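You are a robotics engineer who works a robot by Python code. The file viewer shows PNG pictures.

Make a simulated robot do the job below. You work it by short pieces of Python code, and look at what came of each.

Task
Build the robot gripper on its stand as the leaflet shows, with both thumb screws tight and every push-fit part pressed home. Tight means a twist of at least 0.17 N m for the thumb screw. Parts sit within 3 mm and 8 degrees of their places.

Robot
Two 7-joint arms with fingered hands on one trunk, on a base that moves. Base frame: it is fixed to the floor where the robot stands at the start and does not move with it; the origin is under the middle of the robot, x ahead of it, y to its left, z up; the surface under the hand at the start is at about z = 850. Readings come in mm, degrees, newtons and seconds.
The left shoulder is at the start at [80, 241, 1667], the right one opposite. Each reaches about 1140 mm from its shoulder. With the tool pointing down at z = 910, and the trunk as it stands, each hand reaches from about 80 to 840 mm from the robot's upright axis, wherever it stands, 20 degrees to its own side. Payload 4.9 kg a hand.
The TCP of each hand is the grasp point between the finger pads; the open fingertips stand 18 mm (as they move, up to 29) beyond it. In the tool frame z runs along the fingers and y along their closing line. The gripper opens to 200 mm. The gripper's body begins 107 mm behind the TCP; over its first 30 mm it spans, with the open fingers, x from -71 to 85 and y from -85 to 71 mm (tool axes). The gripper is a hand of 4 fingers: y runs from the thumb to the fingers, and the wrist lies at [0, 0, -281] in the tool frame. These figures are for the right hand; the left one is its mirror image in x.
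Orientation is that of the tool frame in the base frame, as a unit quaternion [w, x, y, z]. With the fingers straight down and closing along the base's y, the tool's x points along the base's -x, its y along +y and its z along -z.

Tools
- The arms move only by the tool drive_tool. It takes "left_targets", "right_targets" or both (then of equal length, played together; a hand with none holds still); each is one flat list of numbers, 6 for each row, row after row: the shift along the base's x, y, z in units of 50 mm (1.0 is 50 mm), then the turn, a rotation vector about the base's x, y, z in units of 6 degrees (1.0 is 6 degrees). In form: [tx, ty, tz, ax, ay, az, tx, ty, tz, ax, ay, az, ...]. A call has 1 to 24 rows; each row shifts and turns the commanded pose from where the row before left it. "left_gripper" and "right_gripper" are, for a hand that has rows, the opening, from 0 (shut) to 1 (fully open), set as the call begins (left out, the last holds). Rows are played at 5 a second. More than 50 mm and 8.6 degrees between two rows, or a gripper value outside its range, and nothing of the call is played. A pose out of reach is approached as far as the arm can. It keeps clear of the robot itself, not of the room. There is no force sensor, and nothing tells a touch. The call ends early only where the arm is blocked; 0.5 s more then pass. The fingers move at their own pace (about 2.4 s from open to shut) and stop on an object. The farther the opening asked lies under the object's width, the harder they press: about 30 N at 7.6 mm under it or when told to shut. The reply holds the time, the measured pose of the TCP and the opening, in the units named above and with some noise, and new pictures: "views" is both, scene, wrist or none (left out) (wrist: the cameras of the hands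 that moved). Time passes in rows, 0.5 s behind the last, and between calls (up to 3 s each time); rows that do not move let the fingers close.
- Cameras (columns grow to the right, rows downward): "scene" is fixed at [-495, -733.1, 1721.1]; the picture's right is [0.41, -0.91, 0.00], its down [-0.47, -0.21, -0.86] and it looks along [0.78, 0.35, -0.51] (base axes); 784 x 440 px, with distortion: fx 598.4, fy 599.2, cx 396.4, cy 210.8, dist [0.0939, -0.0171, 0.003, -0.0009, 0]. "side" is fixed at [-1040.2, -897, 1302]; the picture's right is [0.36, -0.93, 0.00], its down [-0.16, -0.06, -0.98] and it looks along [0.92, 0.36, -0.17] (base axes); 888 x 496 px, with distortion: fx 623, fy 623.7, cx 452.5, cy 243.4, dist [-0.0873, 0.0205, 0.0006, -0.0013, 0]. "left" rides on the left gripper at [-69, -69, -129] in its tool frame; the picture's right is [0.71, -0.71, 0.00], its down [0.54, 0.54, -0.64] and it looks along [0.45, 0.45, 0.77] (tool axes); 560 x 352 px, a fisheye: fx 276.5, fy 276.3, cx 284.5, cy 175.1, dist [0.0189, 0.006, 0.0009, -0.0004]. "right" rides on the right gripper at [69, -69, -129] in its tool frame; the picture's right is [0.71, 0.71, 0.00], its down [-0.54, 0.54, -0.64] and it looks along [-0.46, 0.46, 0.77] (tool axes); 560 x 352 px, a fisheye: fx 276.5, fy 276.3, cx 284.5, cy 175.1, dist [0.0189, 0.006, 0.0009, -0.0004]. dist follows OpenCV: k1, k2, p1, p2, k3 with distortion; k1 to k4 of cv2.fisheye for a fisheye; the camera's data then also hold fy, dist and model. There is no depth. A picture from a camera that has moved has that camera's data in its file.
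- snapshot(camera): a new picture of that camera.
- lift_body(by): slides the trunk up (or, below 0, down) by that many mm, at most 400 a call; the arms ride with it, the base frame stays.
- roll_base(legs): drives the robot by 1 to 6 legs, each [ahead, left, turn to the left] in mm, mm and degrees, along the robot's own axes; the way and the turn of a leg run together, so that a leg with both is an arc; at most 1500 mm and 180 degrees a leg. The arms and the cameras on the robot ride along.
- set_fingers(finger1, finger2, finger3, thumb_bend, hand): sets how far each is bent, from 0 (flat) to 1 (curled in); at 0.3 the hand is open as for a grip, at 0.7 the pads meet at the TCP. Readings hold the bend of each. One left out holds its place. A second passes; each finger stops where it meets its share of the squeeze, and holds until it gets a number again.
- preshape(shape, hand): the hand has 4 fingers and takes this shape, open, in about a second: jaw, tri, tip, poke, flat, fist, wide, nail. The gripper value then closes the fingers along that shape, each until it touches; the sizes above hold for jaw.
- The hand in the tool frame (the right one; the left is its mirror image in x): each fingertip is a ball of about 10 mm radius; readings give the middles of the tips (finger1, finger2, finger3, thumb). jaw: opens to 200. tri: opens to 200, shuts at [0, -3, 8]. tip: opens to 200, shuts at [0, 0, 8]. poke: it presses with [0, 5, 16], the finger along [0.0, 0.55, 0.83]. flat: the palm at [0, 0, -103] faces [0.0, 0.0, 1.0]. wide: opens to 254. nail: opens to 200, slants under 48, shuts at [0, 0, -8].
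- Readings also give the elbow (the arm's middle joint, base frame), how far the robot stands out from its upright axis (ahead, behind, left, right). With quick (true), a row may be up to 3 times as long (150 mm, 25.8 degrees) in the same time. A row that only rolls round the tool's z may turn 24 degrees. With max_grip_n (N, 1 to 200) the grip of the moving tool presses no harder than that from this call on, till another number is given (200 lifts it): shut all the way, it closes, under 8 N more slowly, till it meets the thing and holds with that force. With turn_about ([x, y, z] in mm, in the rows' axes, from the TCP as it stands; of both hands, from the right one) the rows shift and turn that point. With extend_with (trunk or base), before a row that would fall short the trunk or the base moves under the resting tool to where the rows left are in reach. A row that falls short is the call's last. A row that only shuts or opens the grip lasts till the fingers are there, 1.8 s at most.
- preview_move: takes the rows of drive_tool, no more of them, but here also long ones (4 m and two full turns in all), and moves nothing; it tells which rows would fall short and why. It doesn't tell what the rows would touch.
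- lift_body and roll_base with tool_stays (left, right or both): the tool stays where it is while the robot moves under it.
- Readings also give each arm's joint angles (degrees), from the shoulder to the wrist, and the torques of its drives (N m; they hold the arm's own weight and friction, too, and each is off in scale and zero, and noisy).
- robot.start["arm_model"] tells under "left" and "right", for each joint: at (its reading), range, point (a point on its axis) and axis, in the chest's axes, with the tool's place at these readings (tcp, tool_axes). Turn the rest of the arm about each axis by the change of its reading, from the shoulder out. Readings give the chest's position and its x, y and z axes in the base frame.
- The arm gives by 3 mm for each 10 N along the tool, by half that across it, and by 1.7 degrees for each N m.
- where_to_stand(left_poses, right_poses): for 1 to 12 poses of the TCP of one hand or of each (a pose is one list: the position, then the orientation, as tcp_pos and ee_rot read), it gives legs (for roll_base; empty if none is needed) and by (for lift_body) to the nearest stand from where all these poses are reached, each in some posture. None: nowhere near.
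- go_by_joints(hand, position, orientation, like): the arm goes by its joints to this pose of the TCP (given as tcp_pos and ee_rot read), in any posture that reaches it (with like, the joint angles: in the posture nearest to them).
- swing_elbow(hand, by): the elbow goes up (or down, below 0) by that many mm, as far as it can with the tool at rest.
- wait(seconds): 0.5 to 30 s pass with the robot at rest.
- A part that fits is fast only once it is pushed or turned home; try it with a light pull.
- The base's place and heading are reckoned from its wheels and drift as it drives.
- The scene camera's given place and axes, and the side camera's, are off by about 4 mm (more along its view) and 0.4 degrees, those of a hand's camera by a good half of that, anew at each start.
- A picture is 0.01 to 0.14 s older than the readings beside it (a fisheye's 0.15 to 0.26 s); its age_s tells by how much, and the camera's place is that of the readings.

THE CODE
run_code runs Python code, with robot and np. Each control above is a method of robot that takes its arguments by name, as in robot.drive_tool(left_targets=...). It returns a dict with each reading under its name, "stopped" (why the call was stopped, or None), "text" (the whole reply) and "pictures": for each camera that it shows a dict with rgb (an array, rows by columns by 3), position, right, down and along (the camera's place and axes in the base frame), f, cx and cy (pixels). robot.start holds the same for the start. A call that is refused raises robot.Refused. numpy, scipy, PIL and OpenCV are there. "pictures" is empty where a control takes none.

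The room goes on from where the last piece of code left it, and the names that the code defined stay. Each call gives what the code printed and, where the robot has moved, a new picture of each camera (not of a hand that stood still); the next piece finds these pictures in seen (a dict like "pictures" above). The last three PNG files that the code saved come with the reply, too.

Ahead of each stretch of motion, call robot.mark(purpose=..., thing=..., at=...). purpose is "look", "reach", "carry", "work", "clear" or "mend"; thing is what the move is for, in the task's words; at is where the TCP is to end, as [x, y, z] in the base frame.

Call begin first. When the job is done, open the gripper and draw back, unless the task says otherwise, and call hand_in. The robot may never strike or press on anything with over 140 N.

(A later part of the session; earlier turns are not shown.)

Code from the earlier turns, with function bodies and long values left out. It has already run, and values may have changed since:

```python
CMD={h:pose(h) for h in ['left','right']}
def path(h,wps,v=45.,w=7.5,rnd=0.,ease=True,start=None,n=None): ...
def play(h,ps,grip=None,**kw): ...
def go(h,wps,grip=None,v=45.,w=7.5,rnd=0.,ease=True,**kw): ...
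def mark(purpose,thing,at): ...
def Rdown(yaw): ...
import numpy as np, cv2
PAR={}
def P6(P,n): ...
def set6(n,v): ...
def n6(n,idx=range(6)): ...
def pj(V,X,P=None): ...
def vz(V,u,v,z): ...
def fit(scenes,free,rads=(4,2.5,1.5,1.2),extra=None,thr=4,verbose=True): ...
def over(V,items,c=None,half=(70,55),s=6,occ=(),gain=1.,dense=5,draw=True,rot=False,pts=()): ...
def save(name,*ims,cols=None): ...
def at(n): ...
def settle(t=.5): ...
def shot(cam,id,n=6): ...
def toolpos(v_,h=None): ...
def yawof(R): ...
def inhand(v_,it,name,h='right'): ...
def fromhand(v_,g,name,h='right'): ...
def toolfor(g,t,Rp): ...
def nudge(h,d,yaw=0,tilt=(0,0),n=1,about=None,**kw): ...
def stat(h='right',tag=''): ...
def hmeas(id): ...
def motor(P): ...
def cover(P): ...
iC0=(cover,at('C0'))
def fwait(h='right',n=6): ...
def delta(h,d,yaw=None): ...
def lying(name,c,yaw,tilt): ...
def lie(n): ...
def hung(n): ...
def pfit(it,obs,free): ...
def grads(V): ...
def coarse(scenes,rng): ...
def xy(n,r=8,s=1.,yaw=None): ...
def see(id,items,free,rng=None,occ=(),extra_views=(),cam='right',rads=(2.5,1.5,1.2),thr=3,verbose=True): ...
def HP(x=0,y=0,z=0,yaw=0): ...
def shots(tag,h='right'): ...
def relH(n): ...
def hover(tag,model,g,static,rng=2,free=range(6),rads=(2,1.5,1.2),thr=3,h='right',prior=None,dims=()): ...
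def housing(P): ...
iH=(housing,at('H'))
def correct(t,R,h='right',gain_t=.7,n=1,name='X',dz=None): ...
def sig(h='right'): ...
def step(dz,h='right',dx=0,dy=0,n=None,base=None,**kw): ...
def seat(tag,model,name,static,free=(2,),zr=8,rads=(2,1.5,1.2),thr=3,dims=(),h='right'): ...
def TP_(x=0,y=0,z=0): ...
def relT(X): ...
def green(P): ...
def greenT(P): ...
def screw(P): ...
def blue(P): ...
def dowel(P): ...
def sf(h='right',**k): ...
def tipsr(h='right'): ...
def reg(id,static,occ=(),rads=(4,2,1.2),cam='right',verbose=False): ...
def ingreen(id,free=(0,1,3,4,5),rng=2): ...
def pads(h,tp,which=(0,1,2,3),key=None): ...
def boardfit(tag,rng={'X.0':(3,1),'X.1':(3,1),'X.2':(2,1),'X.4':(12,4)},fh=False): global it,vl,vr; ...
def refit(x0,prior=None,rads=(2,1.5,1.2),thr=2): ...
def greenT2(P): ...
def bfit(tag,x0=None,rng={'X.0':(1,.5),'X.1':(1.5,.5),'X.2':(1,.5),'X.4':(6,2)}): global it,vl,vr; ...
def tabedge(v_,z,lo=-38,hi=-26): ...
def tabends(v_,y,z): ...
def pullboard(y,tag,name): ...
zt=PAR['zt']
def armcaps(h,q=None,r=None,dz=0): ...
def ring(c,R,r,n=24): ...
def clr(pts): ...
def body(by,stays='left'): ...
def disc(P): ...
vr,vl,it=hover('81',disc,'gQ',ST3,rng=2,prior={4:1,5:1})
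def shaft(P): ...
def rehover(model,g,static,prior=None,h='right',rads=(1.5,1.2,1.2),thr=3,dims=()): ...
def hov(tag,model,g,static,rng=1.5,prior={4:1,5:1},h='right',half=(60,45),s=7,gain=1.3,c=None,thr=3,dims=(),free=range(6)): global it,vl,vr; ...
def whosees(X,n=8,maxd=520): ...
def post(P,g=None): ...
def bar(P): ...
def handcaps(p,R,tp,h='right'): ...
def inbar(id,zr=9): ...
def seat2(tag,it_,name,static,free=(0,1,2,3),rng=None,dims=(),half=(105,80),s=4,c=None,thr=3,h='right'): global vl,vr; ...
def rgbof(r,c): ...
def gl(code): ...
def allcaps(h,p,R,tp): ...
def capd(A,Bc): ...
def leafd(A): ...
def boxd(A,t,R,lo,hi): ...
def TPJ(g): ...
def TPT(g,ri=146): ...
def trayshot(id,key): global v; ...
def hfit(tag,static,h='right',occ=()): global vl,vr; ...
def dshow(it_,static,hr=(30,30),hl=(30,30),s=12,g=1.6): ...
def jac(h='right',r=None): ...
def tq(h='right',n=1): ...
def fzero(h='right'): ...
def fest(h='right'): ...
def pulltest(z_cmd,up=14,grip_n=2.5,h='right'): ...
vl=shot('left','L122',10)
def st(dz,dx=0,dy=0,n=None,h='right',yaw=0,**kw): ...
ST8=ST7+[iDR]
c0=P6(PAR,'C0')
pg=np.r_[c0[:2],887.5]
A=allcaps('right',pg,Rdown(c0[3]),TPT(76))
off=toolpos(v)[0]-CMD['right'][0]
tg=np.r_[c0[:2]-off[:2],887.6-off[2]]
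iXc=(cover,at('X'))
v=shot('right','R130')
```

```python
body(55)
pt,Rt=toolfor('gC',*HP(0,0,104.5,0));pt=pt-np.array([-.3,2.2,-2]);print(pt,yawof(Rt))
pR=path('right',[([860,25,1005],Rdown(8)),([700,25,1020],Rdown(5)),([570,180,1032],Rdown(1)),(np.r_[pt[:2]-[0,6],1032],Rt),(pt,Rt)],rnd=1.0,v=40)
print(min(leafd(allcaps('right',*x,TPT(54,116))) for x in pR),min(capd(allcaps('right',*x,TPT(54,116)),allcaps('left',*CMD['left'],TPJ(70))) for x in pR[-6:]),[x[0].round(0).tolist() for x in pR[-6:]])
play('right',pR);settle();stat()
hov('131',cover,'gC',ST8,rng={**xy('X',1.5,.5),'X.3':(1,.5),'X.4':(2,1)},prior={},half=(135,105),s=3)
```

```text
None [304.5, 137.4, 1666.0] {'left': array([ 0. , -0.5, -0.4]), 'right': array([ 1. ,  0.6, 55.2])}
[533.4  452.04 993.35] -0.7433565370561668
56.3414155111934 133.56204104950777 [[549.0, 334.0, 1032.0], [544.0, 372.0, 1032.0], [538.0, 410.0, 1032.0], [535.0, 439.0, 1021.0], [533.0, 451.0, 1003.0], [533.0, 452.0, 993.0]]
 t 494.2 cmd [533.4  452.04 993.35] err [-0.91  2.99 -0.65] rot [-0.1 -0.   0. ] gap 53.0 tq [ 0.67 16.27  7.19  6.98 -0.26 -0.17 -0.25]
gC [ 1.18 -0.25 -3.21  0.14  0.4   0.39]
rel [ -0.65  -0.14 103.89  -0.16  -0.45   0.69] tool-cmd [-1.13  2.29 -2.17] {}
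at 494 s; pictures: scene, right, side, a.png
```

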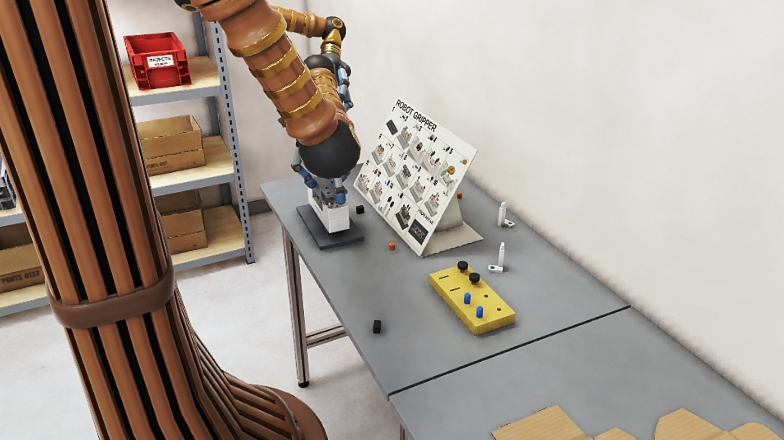

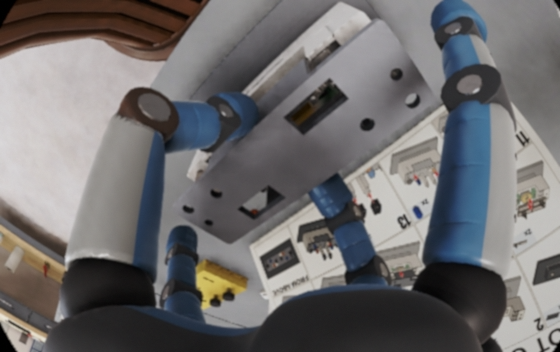

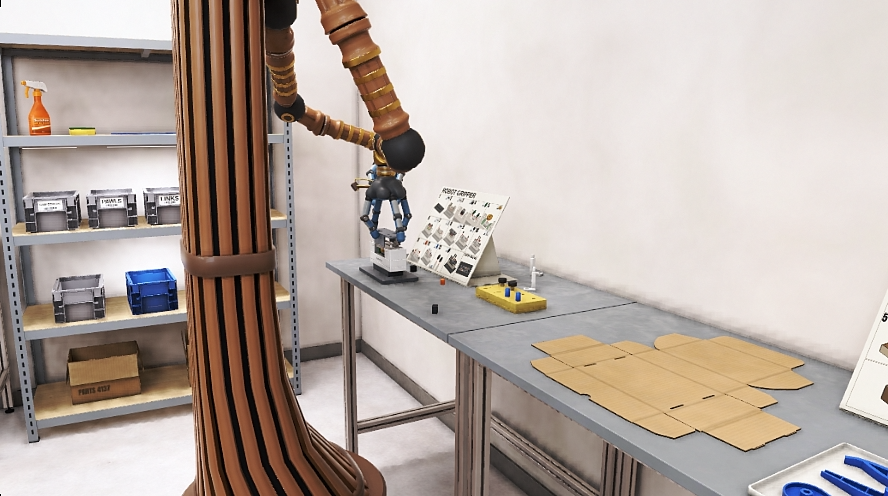

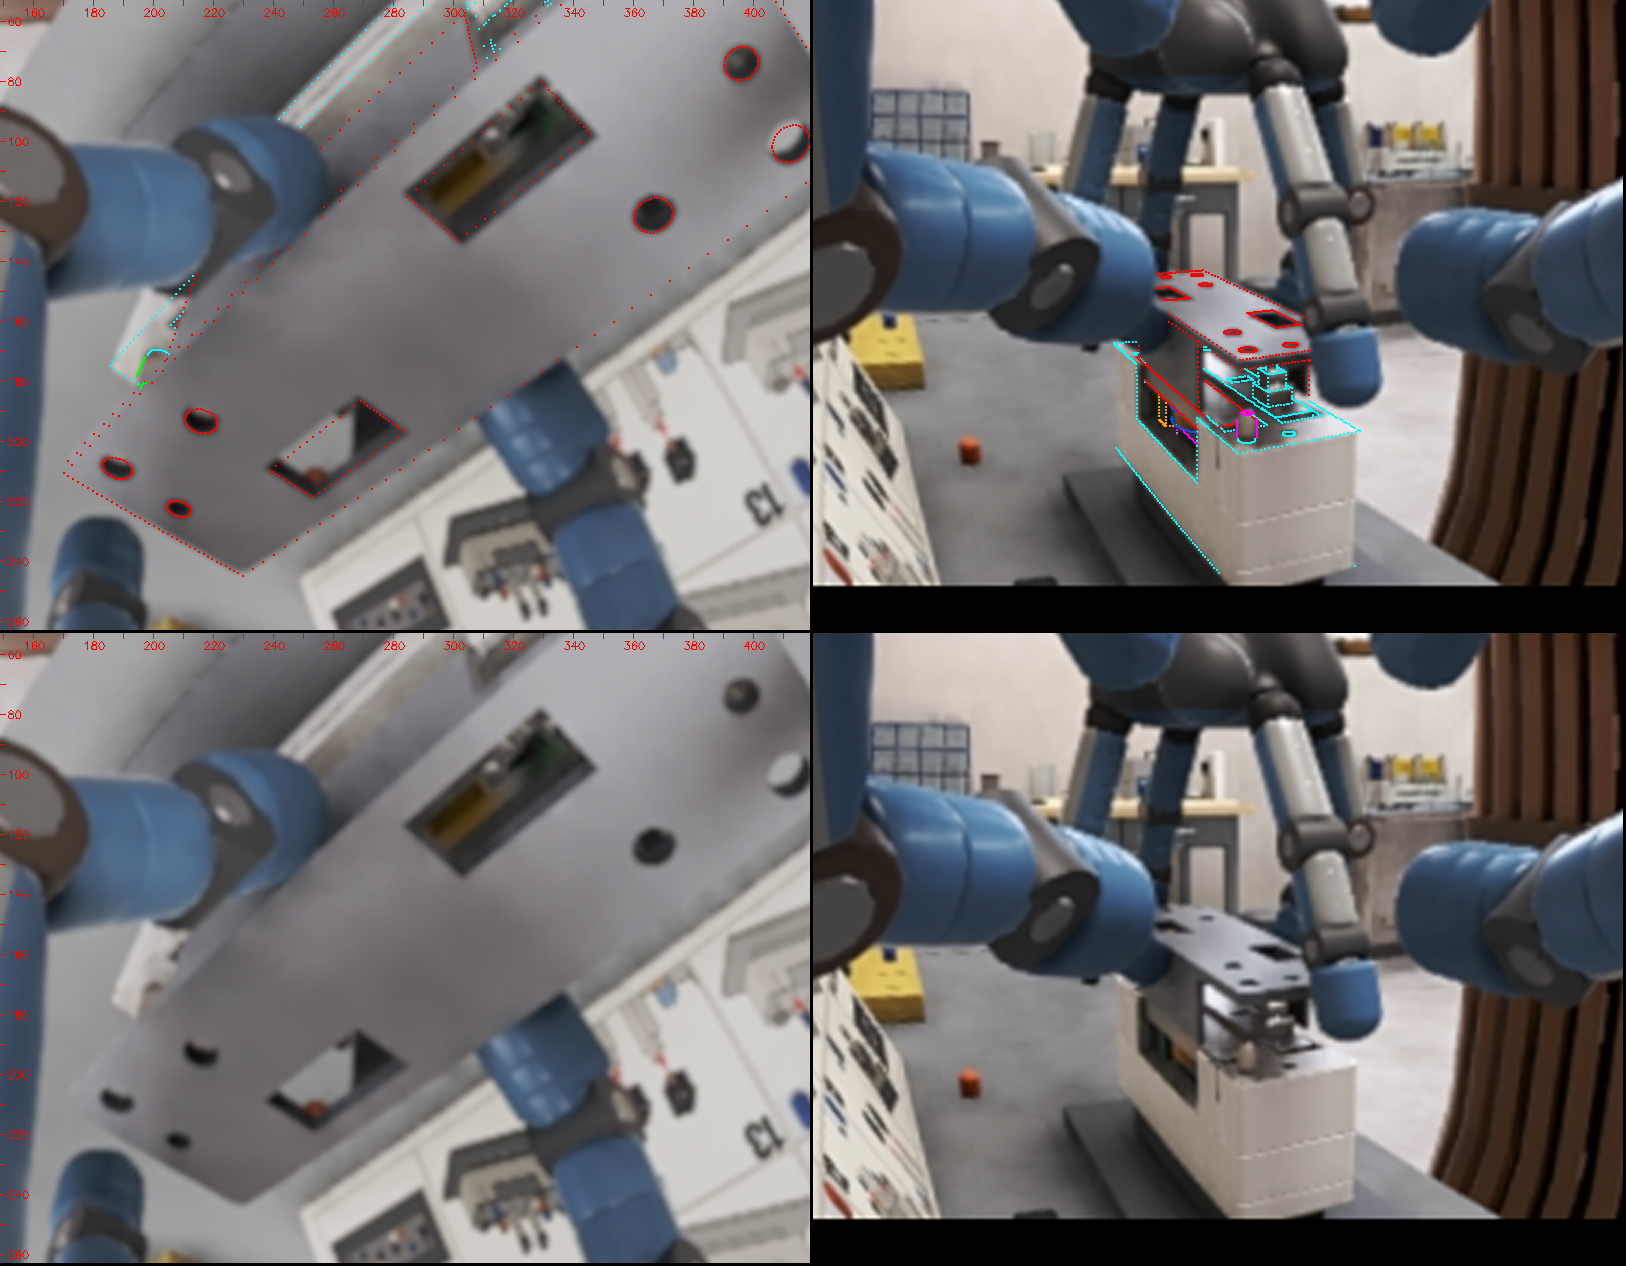

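```python
tg=correct(*HP(0,0,102.3,0),gain_t=.7)
play('right',path('right',[tg],n=2,ease=False));settle();stat()
hov('132',cover,'gC',ST8,rng={**xy('X',1,.5),'X.3':(.5,.25)},prior={},half=(135,105),s=3)
def zoom(pts,items,name='a.png',hr=(22,22),s=14,g=1.3,views=None):
    o=[];o2=[]
    for v_,X in pts:
        c_=pj(v_,np.array(X)[None])[0];k=dict(half=hr,s=s,c=c_,rot=v_['cam']=='left',gain=g if v_['cam']=='right' else 1.1)
        o.append(over(v_,items,**k));o2.append(over(v_,items,draw=False,**k))
    save(name,*(o+o2),cols=len(o))
zoom([(vr,HP(-27,44.5,69)[0]),(vr,HP(-27,-44.5,69)[0]),(vl,HP(27,44.5,69)[0])],[it,iH],s=13)
```

```text
corr [ 0.66  0.13 -1.59] [ 0.44 -0.7   0.16]
 t 495.5 cmd [534.02 452.15 991.75] err [-1.6   3.74 -0.15] rot [-0.1  0.3 -0.1] gap 53.0 tq [ 0.8  15.89  7.23  6.9  -0.25 -0.13 -0.27]
gC [ 1.22 -0.28 -3.24  0.18  0.4   0.38]
rel [  0.26   0.01 102.24  -0.09  -0.07   0.49] tool-cmd [-0.89  2.34 -2.19] {}
at 496 s; pictures: scene, side, a.png
```

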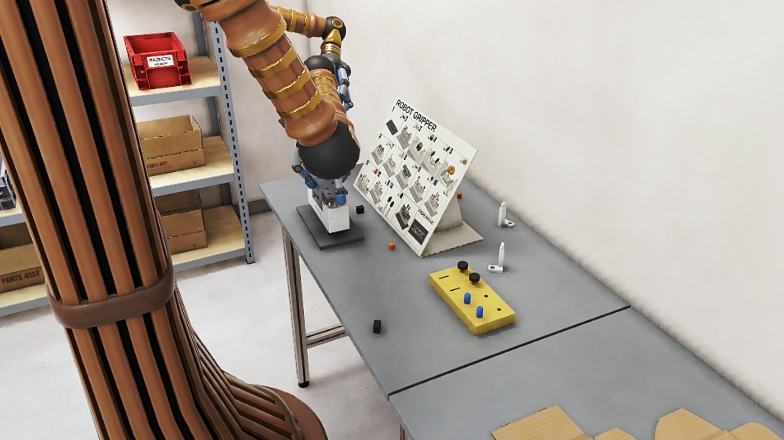

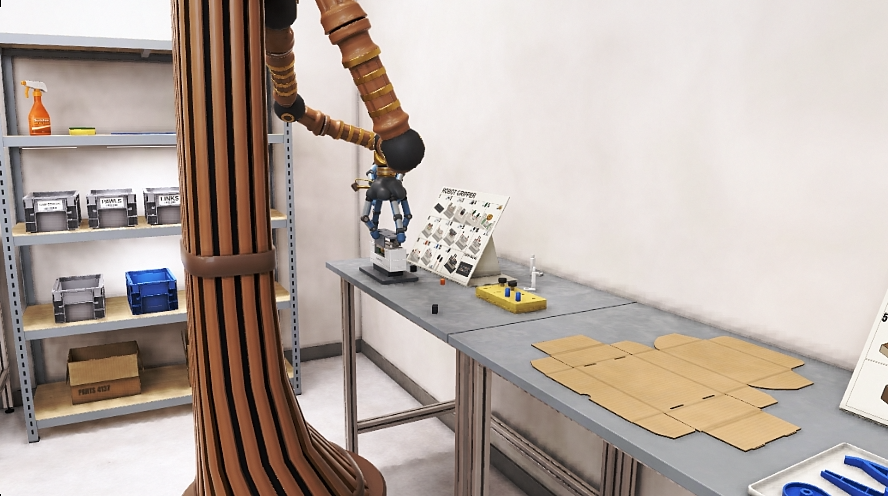

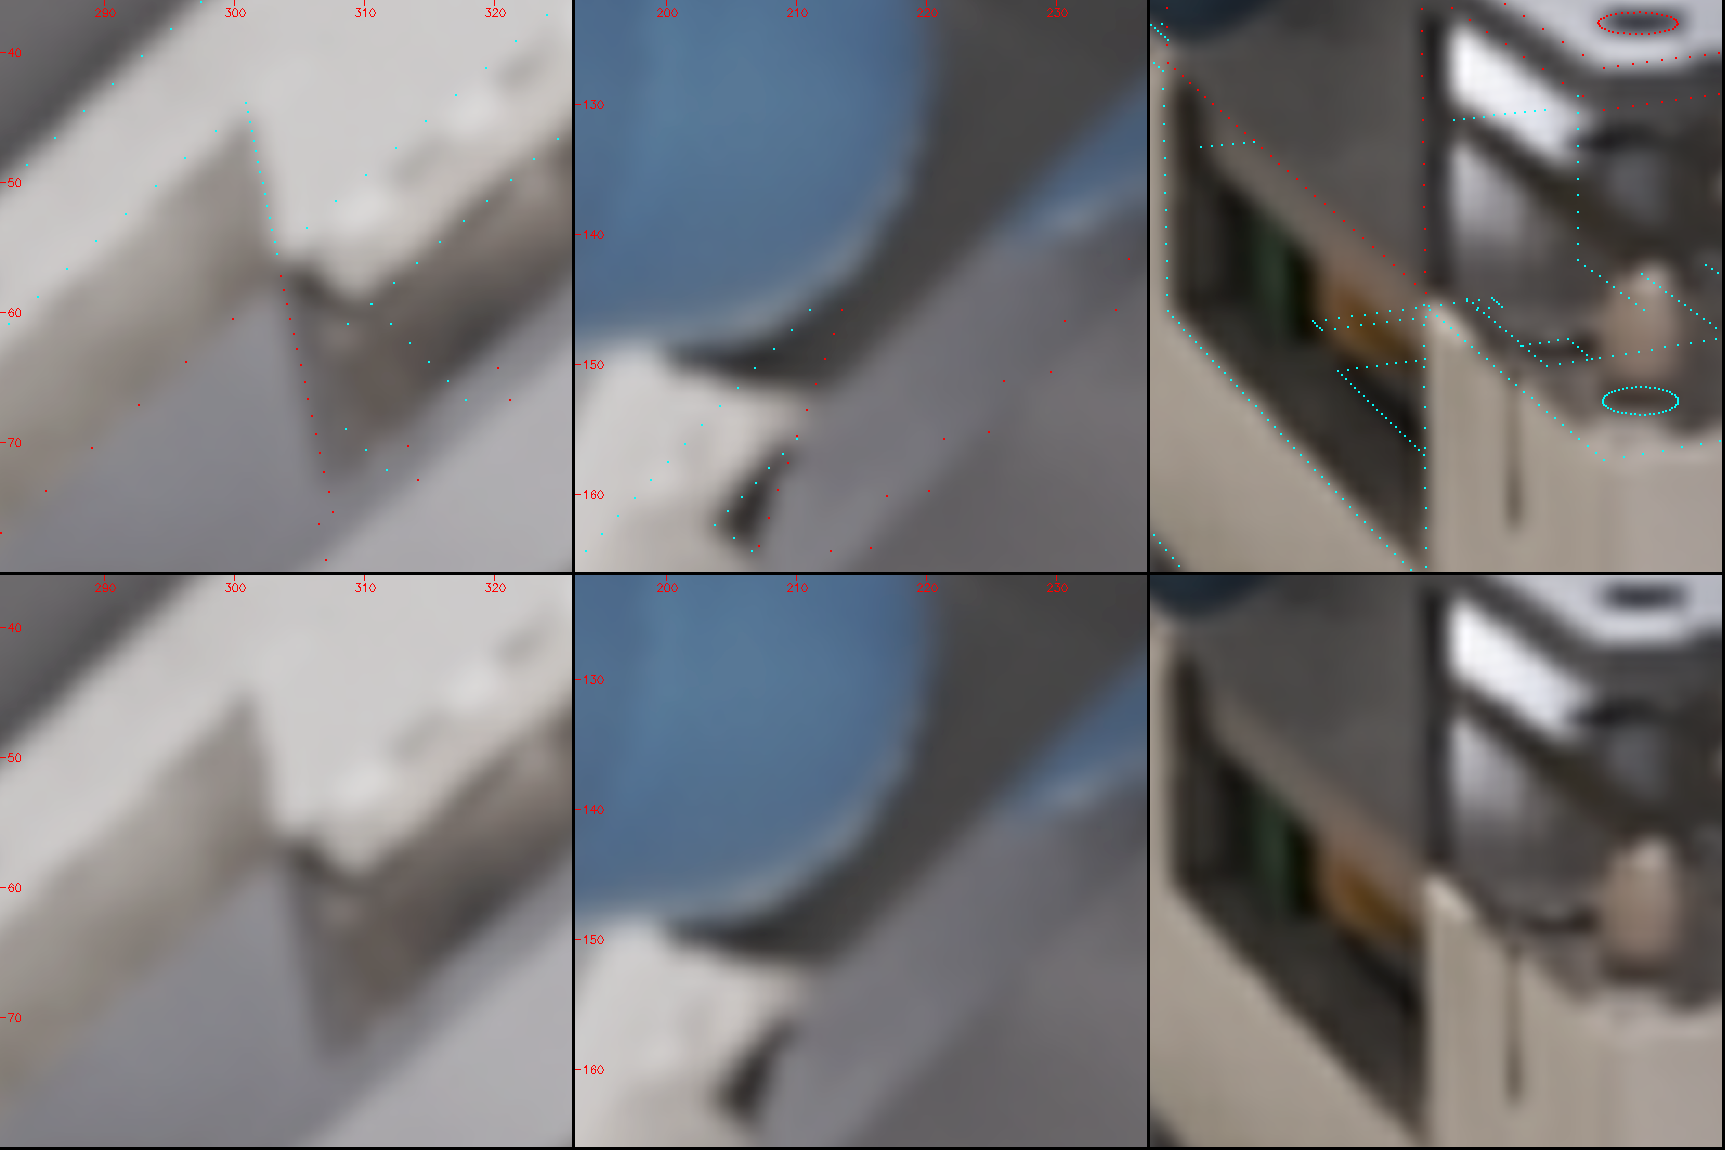

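```python
fzero();st(-3.5,n=2);st(-4.5,n=2)
hov('133',cover,'gC',ST8,rng={**xy('X',1,.5),'X.4':(3,1),'X.2':(2,1)},prior={},half=(135,105),s=3)
zoom([(vr,HP(-27,44.5,69)[0]),(vr,HP(-27,-44.5,69)[0]),(vl,HP(27,44.5,69)[0])],[it,iH],s=13)
```

```text
cmdz 988.2 z 988.9 yield 0.7 F [-0.2  0.2 -0. ] gap 53.0 xyerr [-0.7  3. ]
cmdz 983.7 z 983.7 yield -0.0 F [ 0.2  0.2 -0.5] gap 53.0 xyerr [-2.5  2.9]
gC [ 1.2  -0.22 -3.12  0.1   0.5   0.19]
rel [-0.27  0.58 94.23 -0.05 -0.01  0.42] tool-cmd [-1.39  2.85 -2.33] {}
at 497 s; pictures: scene, right, side, a.png
```

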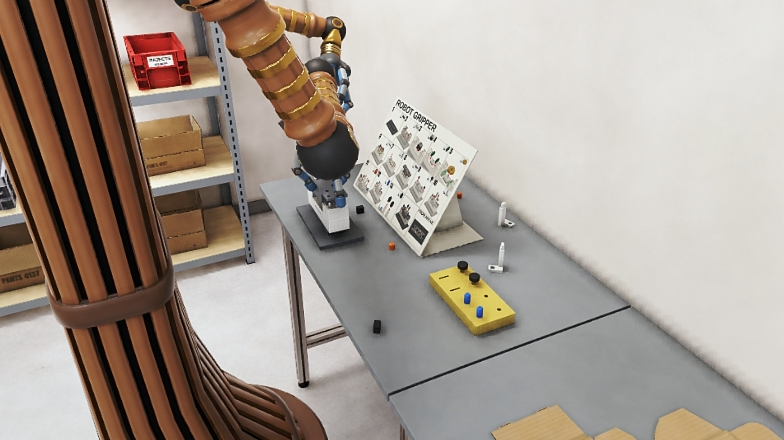

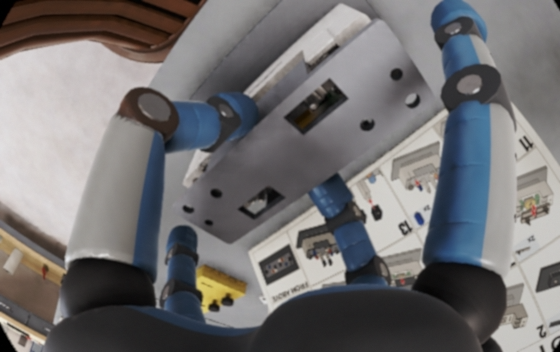

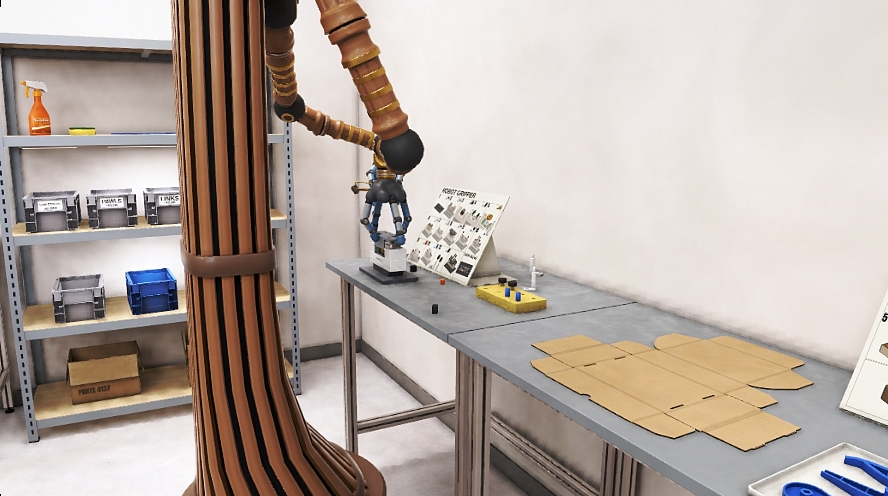

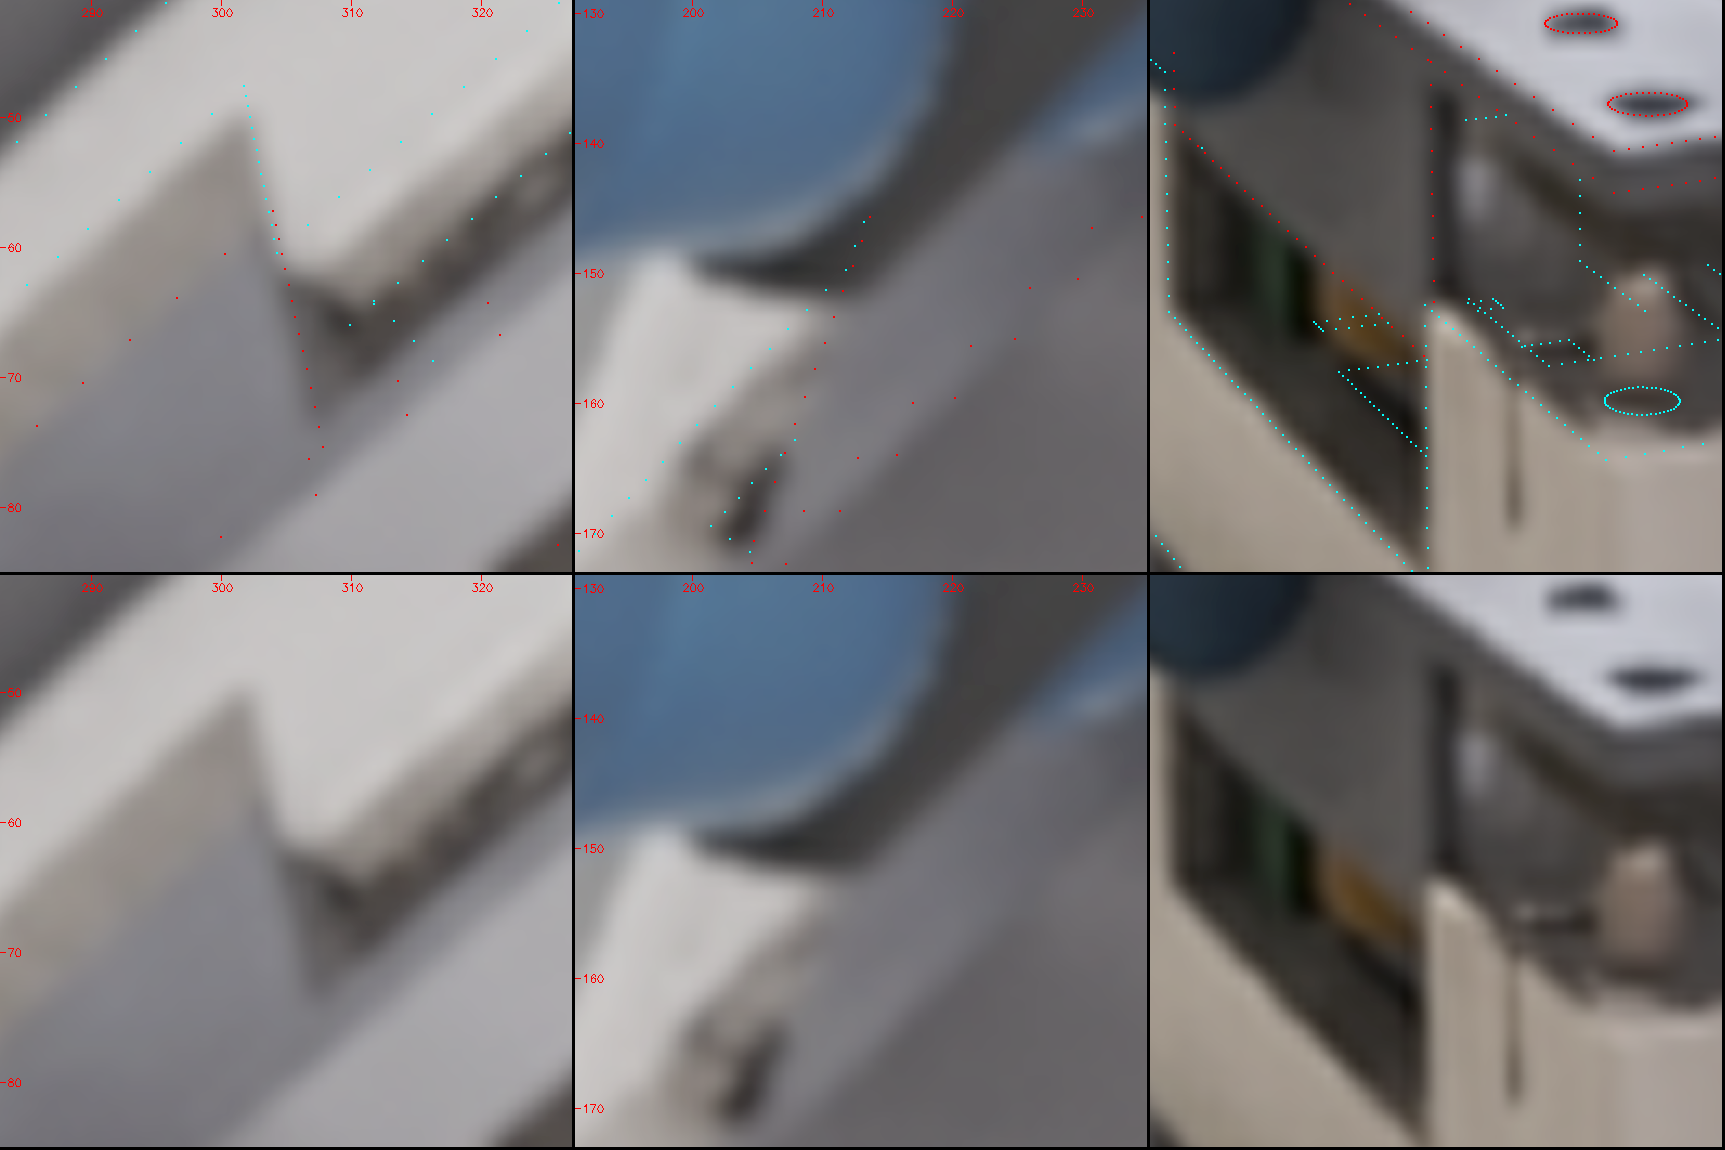

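```python
st(-15,dx=.35,dy=-.5,n=4)
hov('134',cover,'gC',ST8,rng={**xy('X',1,.5),'X.4':(2,1),'X.2':(2,1)},prior={},half=(135,105),s=3)
```

```text
cmdz 968.7 z 967.8 yield -0.9 F [-0.9 -0.1  0.1] gap 53.0 xyerr [0.7 3.4]
gC [ 1.17 -0.11 -3.07  0.18  0.68  0.1 ]
rel [ 1.12 -1.02 79.03  0.    0.15  0.24] tool-cmd [-0.34  1.62 -2.57] {}
at 498 s; pictures: scene, right, side, a.png
```

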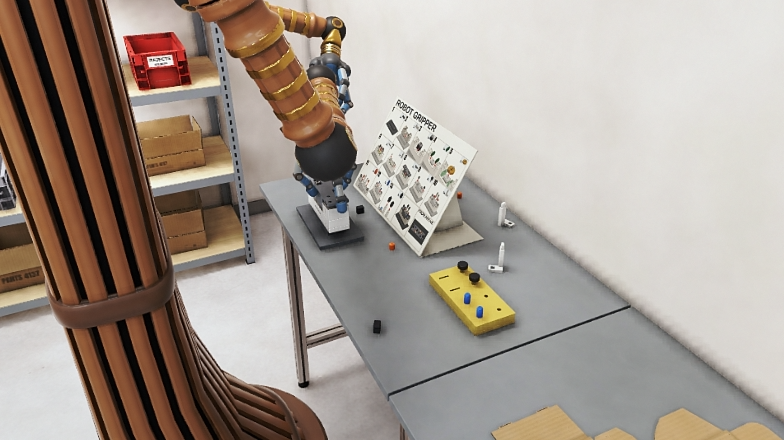

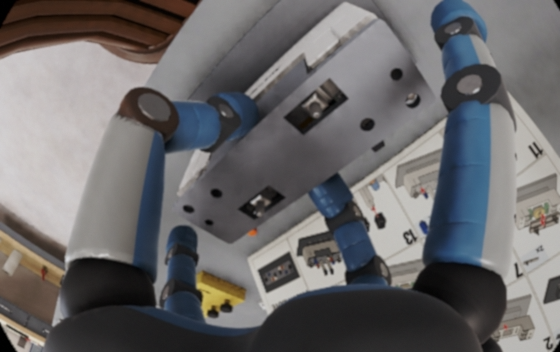

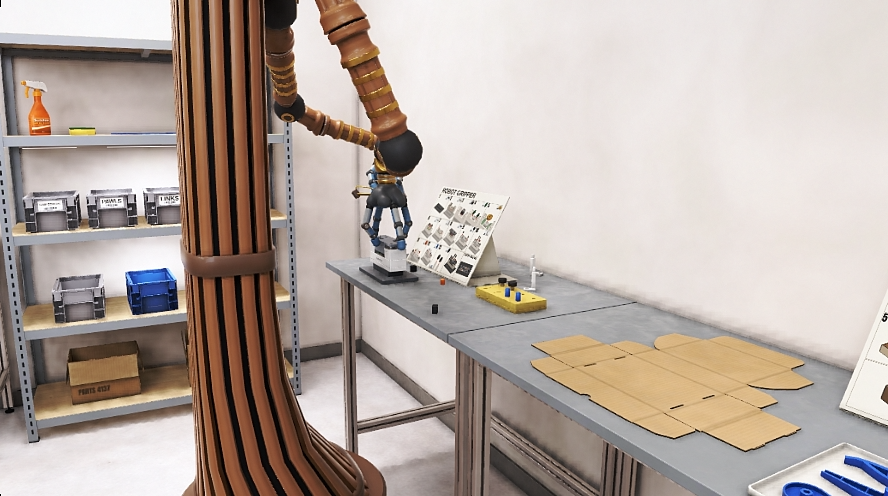

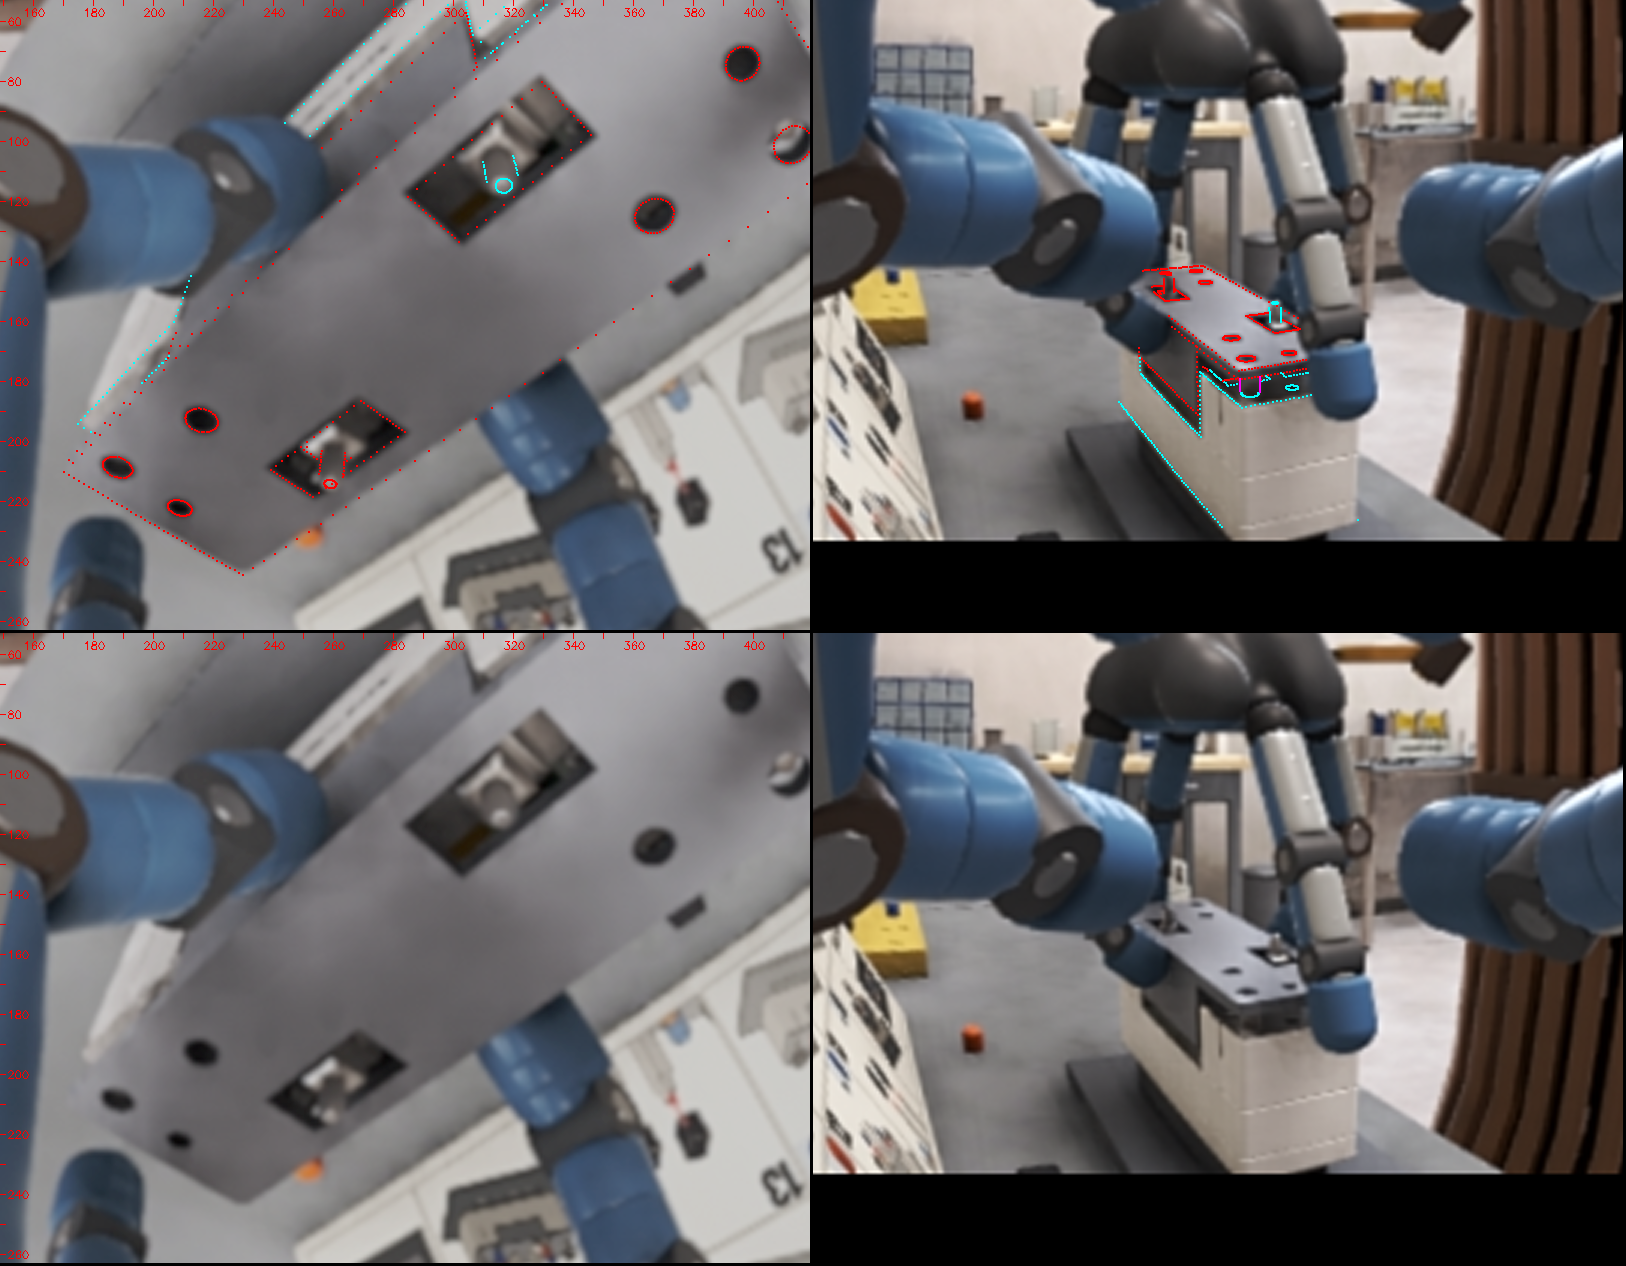

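```python
st(-3,dx=-.8,dy=.7,n=2)
for i in range(5):
    F=st(-3.3,n=1)
    if F>7: break
hov('135',cover,'gC',ST8,rng={**xy('X',1,.5),'X.4':(2,1),'X.2':(3,1)},prior={},half=(135,105),s=3)
```

```text
cmdz 965.7 z 966.1 yield 0.4 F [ 0.2 -0.1  0.6] gap 52.9 xyerr [0.4 3.8]
cmdz 962.4 z 962.3 yield -0.1 F [ 0.1 -0.1  0.7] gap 52.9 xyerr [0.3 3.4]
cmdz 959.1 z 960.3 yield 1.2 F [-0.   0.1  0.2] gap 53.1 xyerr [-0.9  3.7]
cmdz 955.8 z 957.6 yield 1.8 F [-1.4 -0.7  4.2] gap 53.3 xyerr [-1.6  4.5]
cmdz 952.5 z 957.3 yield 4.8 F [-1.7 -0.6  9.6] gap 53.5 xyerr [0.7 3.3]
gC [ 0.83 -0.3  -2.43  0.05  0.71  0.28]
rel [ 0.19  0.36 69.28 -0.26  0.15  0.45] tool-cmd [-0.11  2.5   3.23] {}
at 501 s; pictures: scene, right, side, a.png
```

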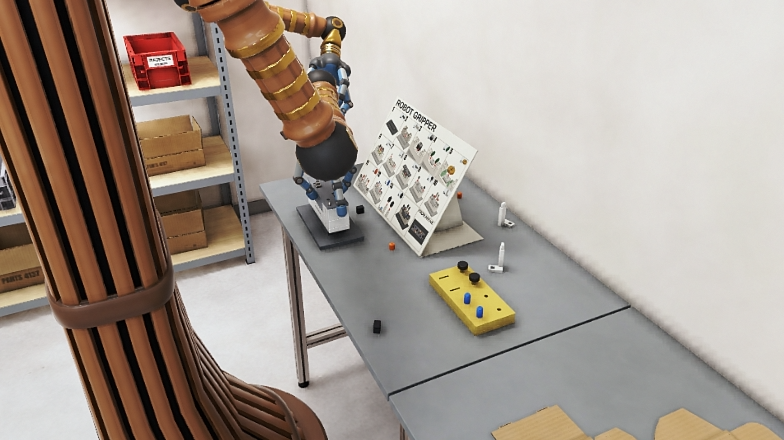

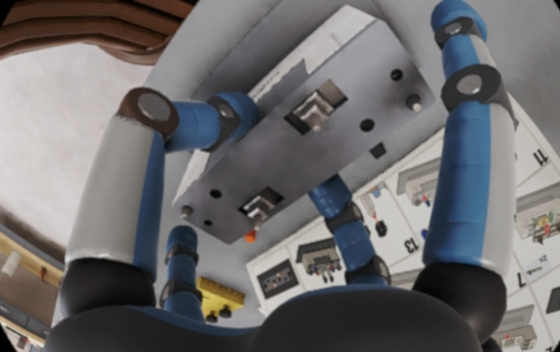

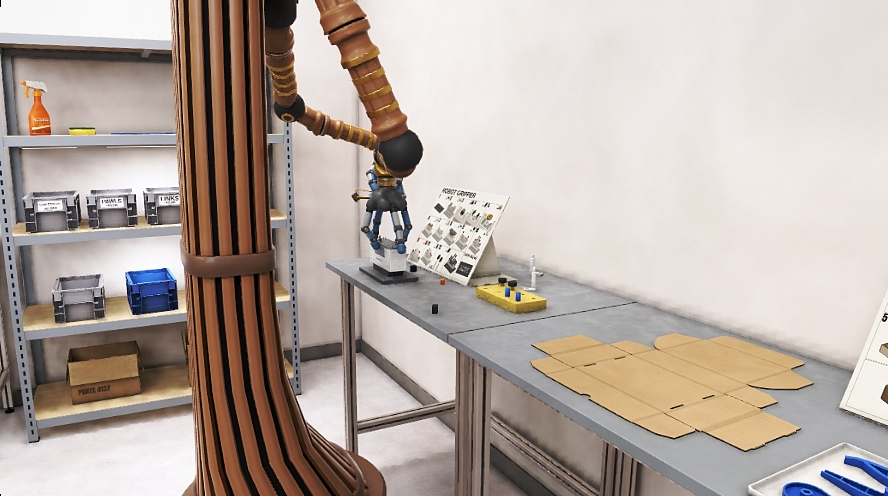

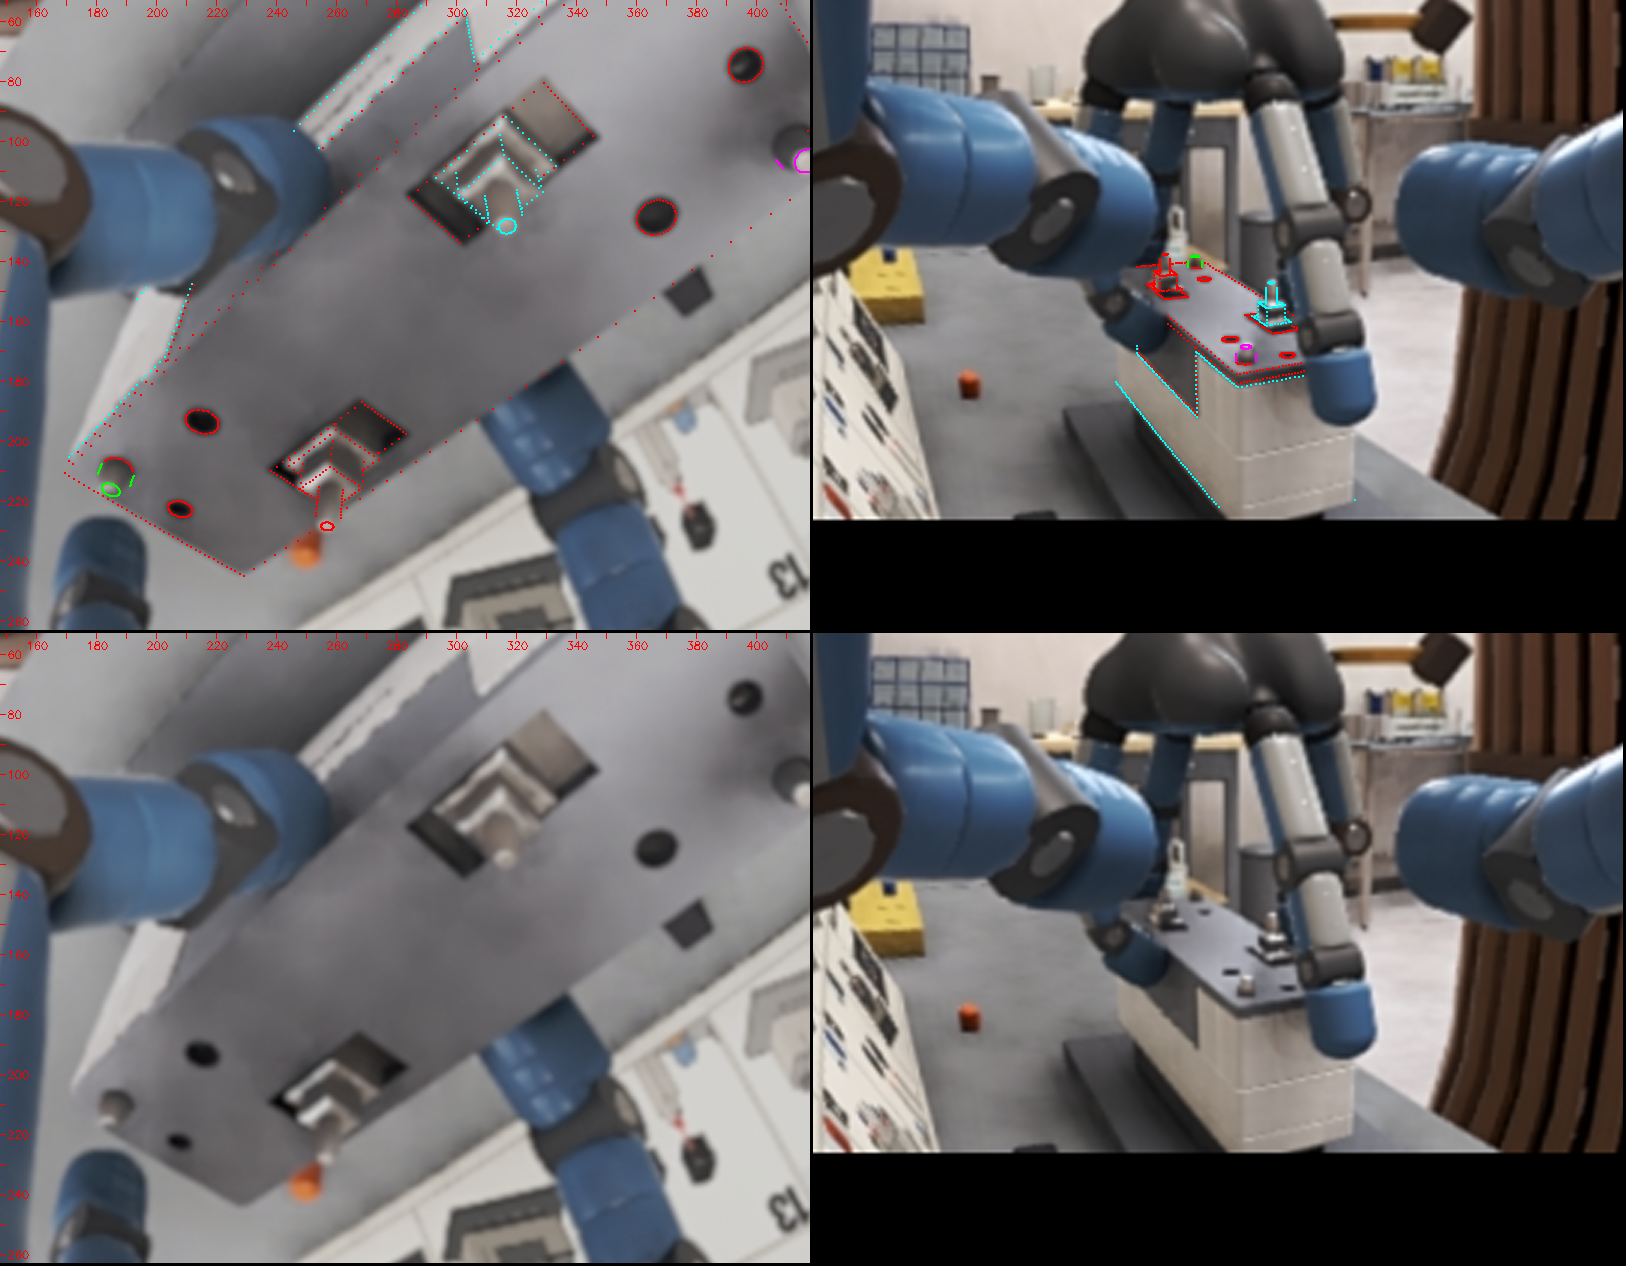

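```python
vl2=shot('left','L135b',30);set6('v_L135b',P6(PAR,'v_L135'))
zoom([(vr,HP(-27,44.5,50)[0]),(vl2,HP(27,44.5,45)[0]),(vl2,HP(27,88,69)[0])],[it,iH],s=13,g=1.2)
```

```text
at 501 s; pictures: a.png
```

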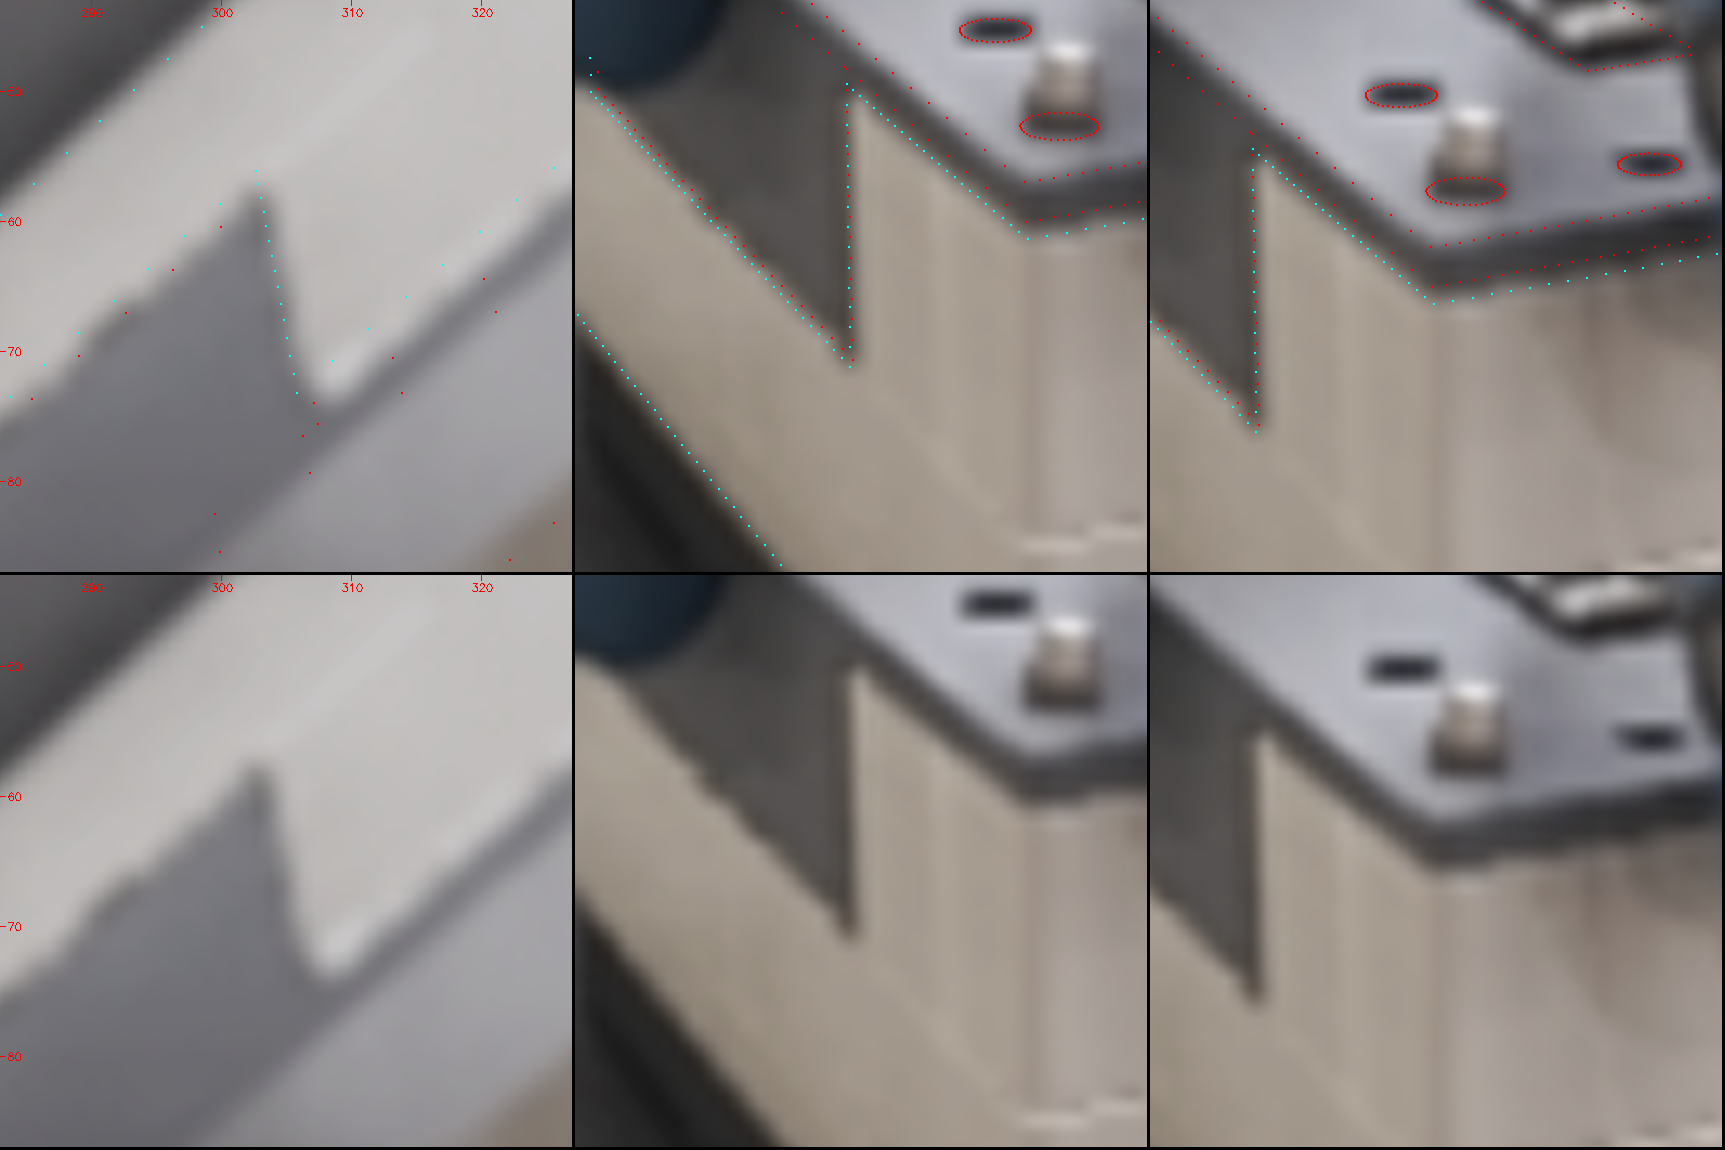

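```python
mark('work','cover',CMD['right'][0]-[0,0,3])
st(-3,n=1);st(-3,n=1)
hov('136',cover,'gC',ST8,rng={**xy('X',1,.5),'X.2':(3,.5)},prior={},half=(135,105),s=3)
```

```text
cmdz 949.5 z 955.0 yield 5.5 F [-1.   0.8 10.7] gap 54.5 xyerr [0.2 3.3]
cmdz 946.5 z 952.2 yield 5.7 F [-0.5 -0.2 11.7] gap 54.5 xyerr [-0.9  4.2]
gC [ 0.47 -0.25  1.5  -0.15  0.63  0.63]
rel [ 0.06  0.43 69.39 -0.27  0.04  0.43] tool-cmd [0.11 2.48 5.41] {}
at 502 s; pictures: scene, right, side, a.png
```

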